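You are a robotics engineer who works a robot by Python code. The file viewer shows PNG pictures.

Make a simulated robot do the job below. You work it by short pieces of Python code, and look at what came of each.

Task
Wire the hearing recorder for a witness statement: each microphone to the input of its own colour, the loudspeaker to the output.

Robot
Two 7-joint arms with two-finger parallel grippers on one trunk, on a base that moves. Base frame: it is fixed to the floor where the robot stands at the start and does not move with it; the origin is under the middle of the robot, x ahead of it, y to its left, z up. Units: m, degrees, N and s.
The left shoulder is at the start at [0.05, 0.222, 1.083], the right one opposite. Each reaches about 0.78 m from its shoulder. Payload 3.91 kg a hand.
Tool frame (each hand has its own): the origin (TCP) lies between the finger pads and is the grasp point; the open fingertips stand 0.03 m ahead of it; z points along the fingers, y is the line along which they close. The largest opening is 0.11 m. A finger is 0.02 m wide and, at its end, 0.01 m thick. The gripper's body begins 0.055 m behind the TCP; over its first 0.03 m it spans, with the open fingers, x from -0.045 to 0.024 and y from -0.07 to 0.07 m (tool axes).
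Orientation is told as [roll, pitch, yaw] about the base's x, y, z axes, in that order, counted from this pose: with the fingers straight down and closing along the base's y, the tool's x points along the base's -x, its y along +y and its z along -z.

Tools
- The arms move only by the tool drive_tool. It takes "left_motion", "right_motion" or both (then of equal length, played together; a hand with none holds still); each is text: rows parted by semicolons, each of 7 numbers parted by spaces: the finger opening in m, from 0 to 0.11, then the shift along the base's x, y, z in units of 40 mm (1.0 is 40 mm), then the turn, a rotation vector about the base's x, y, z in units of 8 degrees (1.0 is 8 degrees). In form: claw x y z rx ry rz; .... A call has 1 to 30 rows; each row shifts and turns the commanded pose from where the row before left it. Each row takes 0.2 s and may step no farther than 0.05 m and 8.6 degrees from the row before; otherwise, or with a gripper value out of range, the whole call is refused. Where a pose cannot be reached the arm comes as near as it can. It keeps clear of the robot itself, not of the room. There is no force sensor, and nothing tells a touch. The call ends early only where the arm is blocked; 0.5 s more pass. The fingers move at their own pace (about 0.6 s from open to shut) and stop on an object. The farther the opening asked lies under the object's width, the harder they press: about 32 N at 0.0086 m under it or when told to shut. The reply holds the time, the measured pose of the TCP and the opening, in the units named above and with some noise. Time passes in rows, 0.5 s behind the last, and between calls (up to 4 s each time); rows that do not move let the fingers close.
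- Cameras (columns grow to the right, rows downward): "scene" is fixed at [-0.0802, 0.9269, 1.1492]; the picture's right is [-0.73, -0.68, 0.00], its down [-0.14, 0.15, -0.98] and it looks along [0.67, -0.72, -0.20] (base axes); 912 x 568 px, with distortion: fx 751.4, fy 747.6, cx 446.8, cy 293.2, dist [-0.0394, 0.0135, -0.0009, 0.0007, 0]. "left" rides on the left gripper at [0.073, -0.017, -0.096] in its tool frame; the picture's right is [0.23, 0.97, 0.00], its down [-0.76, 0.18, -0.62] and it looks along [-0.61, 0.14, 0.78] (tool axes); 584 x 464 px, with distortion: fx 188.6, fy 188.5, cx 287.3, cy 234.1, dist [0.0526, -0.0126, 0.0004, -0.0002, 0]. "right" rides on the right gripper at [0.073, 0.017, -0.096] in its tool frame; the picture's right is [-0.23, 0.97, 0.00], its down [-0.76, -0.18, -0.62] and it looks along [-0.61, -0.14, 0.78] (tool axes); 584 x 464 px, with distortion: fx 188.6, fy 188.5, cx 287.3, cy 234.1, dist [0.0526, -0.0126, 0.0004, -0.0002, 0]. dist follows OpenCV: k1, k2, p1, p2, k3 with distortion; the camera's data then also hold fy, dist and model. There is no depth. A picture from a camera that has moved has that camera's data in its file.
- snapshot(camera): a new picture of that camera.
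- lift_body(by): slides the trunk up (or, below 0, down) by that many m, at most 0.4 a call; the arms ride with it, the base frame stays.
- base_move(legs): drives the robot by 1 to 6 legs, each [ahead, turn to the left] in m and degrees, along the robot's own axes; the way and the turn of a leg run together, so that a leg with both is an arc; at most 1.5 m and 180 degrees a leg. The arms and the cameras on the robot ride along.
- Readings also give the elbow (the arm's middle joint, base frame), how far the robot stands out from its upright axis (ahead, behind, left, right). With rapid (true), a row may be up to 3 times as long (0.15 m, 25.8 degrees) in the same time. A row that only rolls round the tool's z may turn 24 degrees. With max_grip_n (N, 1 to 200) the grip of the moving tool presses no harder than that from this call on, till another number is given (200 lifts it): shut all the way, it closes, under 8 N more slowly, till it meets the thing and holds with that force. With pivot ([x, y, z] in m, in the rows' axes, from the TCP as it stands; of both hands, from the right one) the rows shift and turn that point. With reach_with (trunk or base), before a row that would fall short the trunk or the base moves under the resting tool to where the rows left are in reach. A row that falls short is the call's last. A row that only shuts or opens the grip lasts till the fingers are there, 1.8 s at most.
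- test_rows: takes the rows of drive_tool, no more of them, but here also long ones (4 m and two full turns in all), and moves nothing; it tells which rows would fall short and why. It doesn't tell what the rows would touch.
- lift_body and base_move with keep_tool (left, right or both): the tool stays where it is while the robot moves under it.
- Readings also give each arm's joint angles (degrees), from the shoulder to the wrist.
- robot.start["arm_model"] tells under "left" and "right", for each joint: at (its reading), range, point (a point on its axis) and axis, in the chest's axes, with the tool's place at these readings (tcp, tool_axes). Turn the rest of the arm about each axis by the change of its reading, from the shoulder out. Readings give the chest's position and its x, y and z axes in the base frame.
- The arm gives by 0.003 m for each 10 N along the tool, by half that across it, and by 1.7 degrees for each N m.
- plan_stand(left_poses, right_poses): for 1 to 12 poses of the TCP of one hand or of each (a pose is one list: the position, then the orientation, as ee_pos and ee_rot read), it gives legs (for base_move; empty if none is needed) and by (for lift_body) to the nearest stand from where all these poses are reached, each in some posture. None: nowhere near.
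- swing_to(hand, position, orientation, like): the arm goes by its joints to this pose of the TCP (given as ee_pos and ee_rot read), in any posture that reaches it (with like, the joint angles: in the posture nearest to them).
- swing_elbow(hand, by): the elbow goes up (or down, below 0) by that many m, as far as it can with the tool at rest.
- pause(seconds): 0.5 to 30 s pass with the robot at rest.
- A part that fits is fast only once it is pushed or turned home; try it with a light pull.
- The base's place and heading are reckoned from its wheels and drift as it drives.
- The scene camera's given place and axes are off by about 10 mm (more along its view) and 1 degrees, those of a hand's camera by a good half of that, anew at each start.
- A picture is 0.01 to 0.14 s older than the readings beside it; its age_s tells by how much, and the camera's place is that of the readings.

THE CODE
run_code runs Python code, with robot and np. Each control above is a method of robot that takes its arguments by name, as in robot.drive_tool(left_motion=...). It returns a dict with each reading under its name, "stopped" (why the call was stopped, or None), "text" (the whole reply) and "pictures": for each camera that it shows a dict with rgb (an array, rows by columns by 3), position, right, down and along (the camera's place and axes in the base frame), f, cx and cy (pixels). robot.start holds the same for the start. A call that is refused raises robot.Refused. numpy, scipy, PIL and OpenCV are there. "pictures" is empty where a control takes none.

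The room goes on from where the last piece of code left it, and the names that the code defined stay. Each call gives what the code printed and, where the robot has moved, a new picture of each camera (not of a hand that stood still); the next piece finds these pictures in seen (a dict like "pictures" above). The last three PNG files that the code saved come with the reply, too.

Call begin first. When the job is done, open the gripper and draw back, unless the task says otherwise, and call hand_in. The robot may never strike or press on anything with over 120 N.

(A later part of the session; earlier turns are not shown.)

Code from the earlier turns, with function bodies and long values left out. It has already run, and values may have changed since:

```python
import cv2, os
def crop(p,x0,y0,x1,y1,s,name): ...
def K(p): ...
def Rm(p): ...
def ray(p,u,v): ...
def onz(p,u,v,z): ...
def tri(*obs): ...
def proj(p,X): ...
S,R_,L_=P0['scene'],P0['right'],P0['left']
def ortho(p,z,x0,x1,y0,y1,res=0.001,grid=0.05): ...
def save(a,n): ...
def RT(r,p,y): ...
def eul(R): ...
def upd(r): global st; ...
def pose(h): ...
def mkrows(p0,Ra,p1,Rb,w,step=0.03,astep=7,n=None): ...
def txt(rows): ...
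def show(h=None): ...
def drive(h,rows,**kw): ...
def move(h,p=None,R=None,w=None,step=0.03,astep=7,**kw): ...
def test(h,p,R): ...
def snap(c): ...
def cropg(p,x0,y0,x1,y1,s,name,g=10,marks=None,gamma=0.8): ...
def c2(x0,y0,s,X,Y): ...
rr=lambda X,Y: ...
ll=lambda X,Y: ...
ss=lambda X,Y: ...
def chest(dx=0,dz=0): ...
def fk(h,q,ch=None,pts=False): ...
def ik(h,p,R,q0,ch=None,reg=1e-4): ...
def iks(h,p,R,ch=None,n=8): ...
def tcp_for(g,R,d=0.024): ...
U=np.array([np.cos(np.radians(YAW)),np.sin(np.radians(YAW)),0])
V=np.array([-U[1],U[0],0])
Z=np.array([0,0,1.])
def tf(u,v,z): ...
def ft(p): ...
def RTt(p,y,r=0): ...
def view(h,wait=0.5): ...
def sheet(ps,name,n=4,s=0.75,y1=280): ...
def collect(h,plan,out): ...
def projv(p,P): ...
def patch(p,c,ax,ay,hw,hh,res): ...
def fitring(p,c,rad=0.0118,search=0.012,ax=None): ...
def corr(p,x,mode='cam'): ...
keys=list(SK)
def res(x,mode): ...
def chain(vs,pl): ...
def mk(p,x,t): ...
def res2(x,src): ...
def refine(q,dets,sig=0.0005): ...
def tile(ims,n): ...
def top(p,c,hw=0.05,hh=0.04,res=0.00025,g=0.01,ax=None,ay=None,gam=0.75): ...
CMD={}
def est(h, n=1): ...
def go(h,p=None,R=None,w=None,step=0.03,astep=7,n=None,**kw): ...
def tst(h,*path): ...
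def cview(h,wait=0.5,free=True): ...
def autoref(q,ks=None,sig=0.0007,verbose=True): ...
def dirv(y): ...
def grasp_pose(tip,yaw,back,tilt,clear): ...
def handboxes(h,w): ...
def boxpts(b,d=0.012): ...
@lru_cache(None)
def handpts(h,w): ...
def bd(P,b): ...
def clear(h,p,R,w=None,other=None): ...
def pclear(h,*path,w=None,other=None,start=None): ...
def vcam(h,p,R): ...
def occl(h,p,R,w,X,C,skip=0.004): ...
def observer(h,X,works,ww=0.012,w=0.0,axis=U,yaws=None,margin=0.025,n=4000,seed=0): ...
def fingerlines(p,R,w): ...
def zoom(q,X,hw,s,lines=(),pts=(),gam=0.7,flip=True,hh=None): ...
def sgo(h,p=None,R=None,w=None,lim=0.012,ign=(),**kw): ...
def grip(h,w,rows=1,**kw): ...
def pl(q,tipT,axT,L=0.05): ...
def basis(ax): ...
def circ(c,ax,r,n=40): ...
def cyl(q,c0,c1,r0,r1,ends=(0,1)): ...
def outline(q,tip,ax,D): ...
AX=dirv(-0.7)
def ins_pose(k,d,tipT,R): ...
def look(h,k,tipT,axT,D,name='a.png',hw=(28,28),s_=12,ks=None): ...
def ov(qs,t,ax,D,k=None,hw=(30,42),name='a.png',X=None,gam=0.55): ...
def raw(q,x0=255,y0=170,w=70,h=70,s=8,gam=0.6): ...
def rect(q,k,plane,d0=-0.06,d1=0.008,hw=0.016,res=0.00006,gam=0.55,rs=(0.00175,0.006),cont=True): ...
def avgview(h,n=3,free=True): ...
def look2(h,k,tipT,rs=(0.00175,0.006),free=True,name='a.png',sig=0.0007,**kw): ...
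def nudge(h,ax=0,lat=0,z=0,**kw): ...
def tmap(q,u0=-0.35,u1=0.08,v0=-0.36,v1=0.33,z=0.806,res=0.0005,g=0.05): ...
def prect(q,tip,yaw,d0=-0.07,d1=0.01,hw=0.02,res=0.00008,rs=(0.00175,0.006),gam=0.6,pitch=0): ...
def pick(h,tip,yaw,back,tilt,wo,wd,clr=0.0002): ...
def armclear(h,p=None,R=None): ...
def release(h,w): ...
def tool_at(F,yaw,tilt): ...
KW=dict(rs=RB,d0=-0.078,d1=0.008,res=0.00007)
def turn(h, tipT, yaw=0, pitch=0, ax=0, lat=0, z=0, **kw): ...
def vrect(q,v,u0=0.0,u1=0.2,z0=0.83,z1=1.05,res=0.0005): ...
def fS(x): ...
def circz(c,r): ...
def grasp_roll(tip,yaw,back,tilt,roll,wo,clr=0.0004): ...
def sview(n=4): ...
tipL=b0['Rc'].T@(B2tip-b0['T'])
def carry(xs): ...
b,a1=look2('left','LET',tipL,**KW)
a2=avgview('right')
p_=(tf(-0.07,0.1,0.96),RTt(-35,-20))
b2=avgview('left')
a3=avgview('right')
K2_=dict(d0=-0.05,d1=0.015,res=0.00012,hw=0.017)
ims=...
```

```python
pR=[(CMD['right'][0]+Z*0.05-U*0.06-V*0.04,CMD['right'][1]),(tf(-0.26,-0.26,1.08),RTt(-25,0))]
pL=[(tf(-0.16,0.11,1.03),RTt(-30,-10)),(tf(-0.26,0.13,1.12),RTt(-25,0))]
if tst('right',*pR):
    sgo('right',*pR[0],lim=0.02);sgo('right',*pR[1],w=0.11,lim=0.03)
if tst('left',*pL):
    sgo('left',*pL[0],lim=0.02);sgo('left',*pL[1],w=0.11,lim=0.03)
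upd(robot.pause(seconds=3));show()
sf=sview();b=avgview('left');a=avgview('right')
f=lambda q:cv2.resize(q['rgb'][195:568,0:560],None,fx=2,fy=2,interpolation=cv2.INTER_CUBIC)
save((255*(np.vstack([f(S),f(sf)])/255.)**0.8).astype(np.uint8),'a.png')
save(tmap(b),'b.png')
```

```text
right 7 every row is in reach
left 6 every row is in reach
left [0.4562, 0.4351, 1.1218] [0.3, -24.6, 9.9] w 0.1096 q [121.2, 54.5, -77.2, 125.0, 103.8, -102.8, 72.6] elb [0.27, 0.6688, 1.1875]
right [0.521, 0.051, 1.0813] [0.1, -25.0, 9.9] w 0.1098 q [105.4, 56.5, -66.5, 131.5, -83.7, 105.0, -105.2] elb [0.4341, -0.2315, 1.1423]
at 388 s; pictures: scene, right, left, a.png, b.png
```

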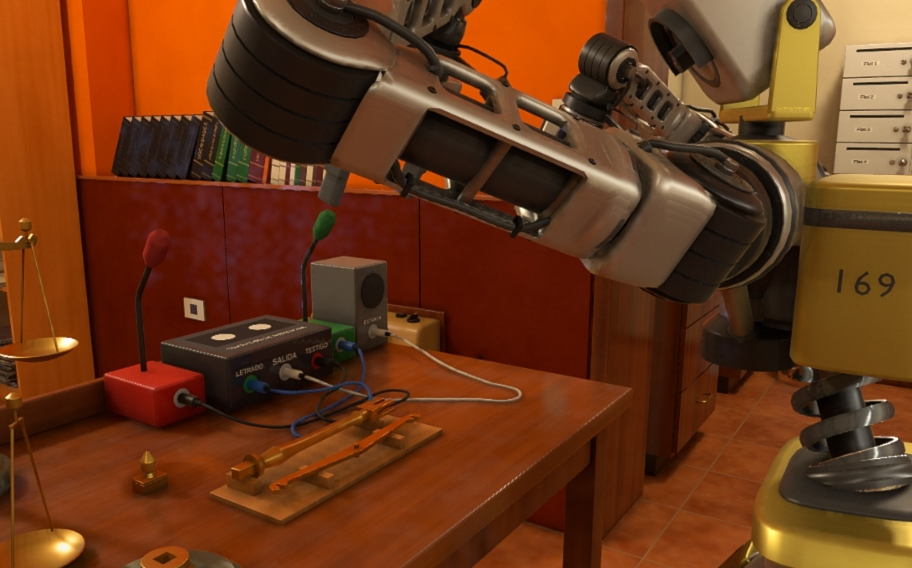

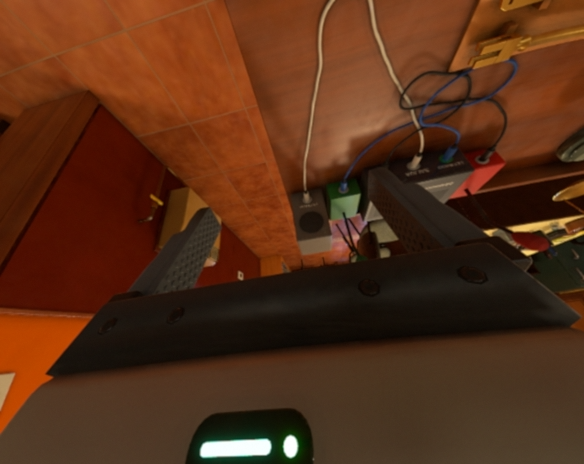

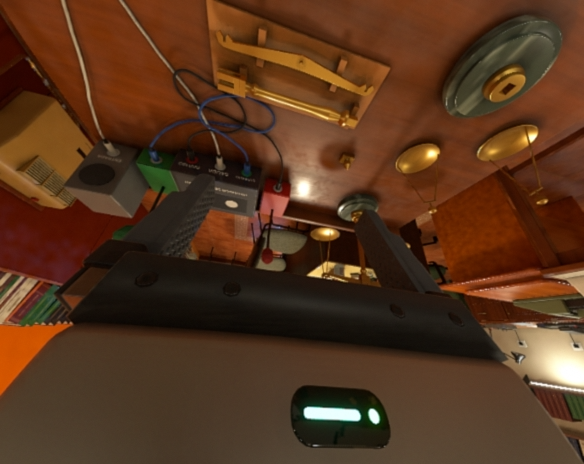

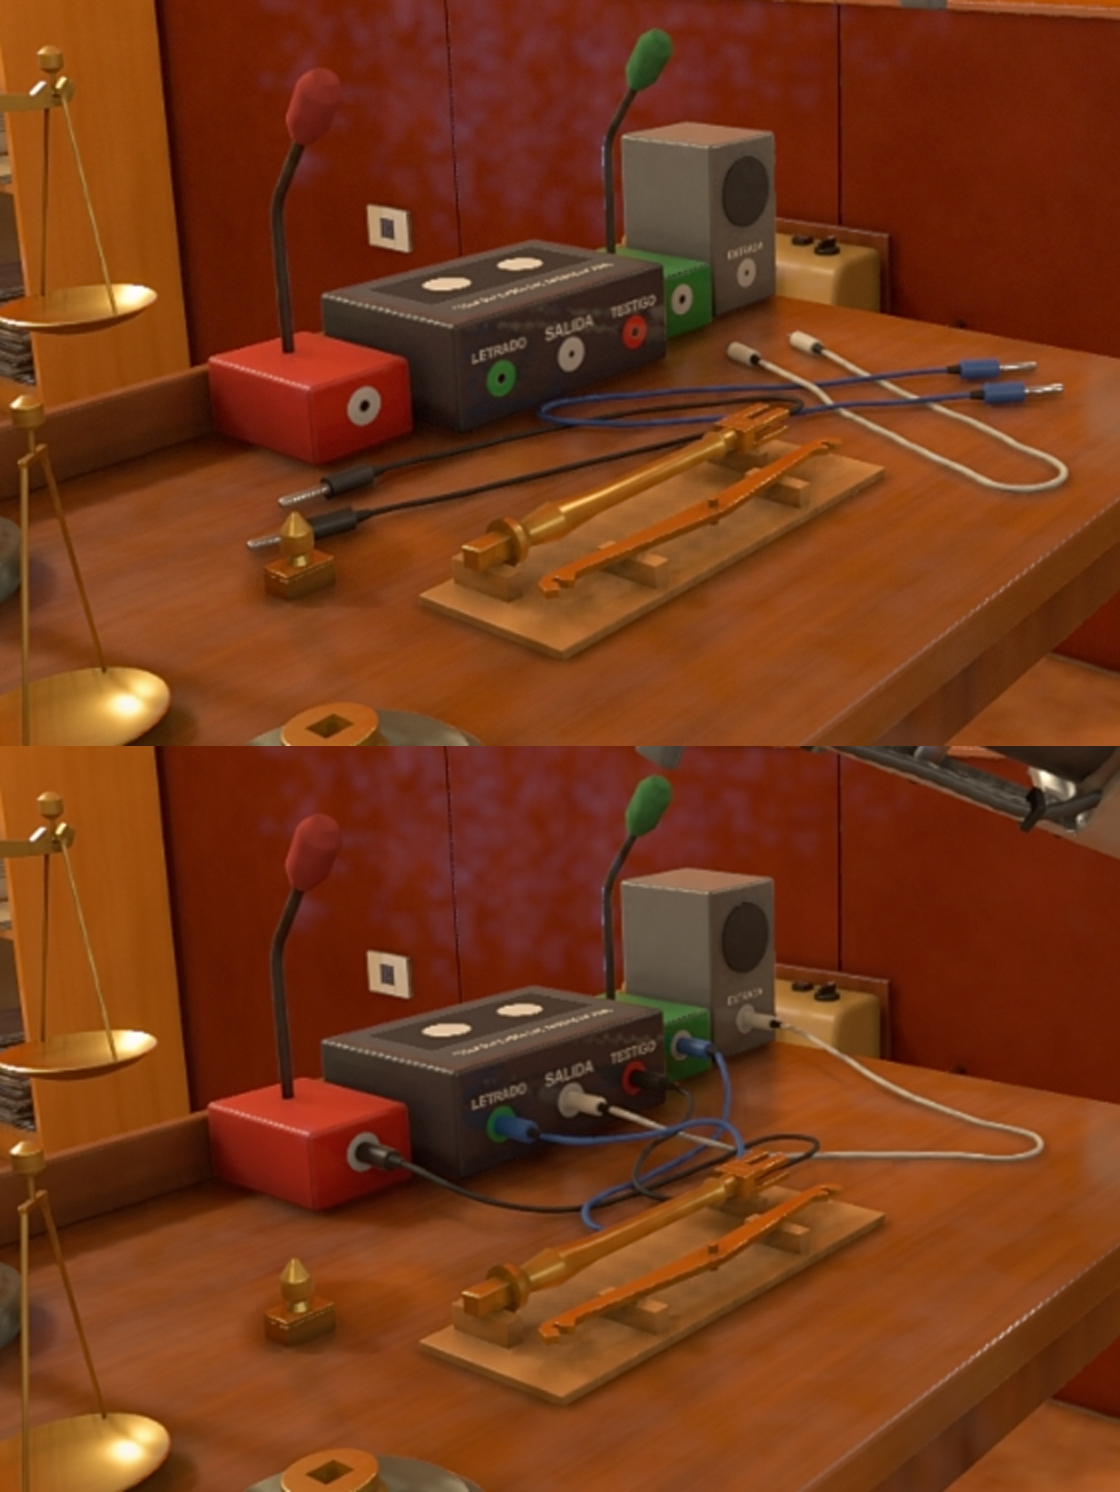

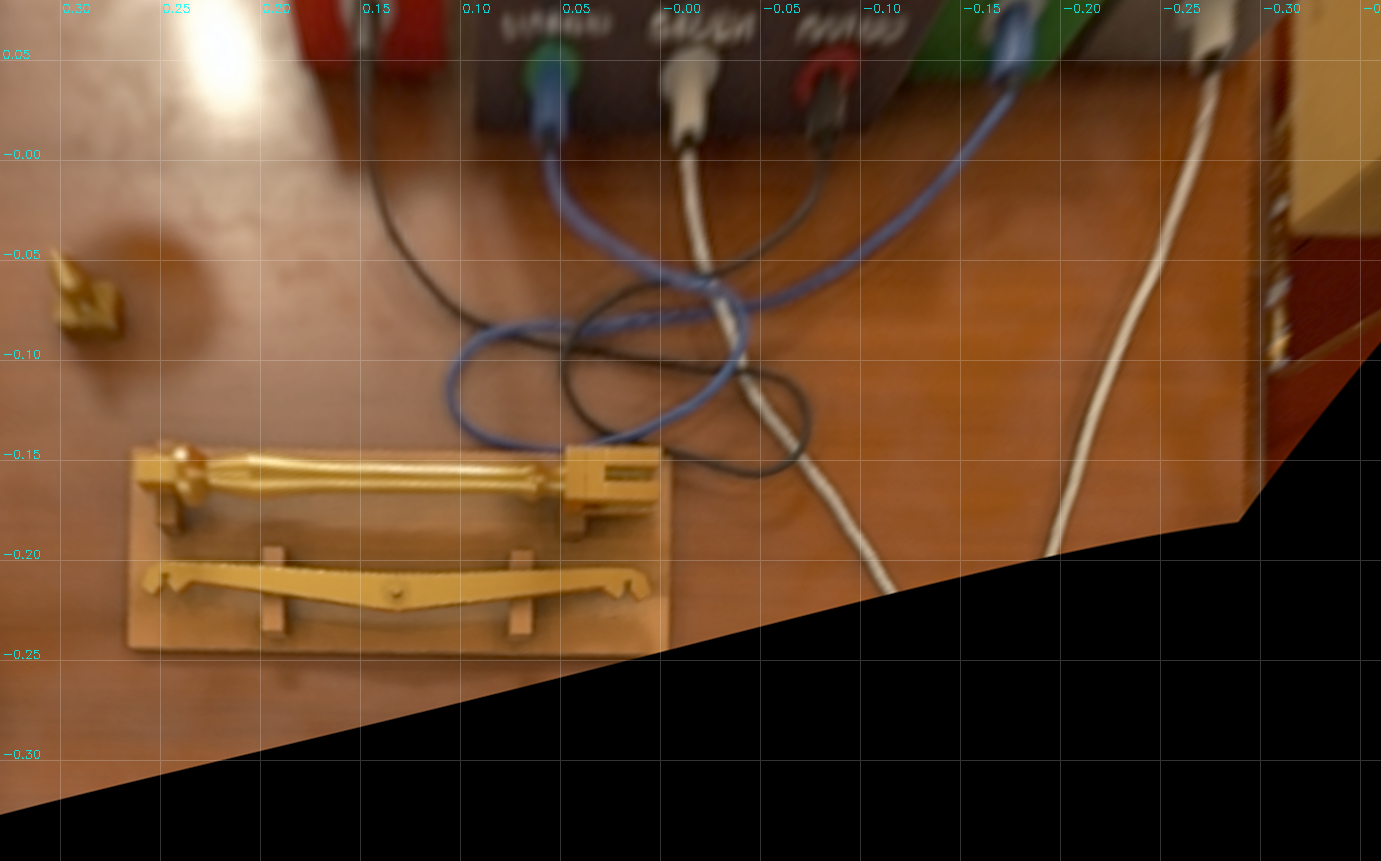

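Request:
hand_in()

```text
Handed in.
```

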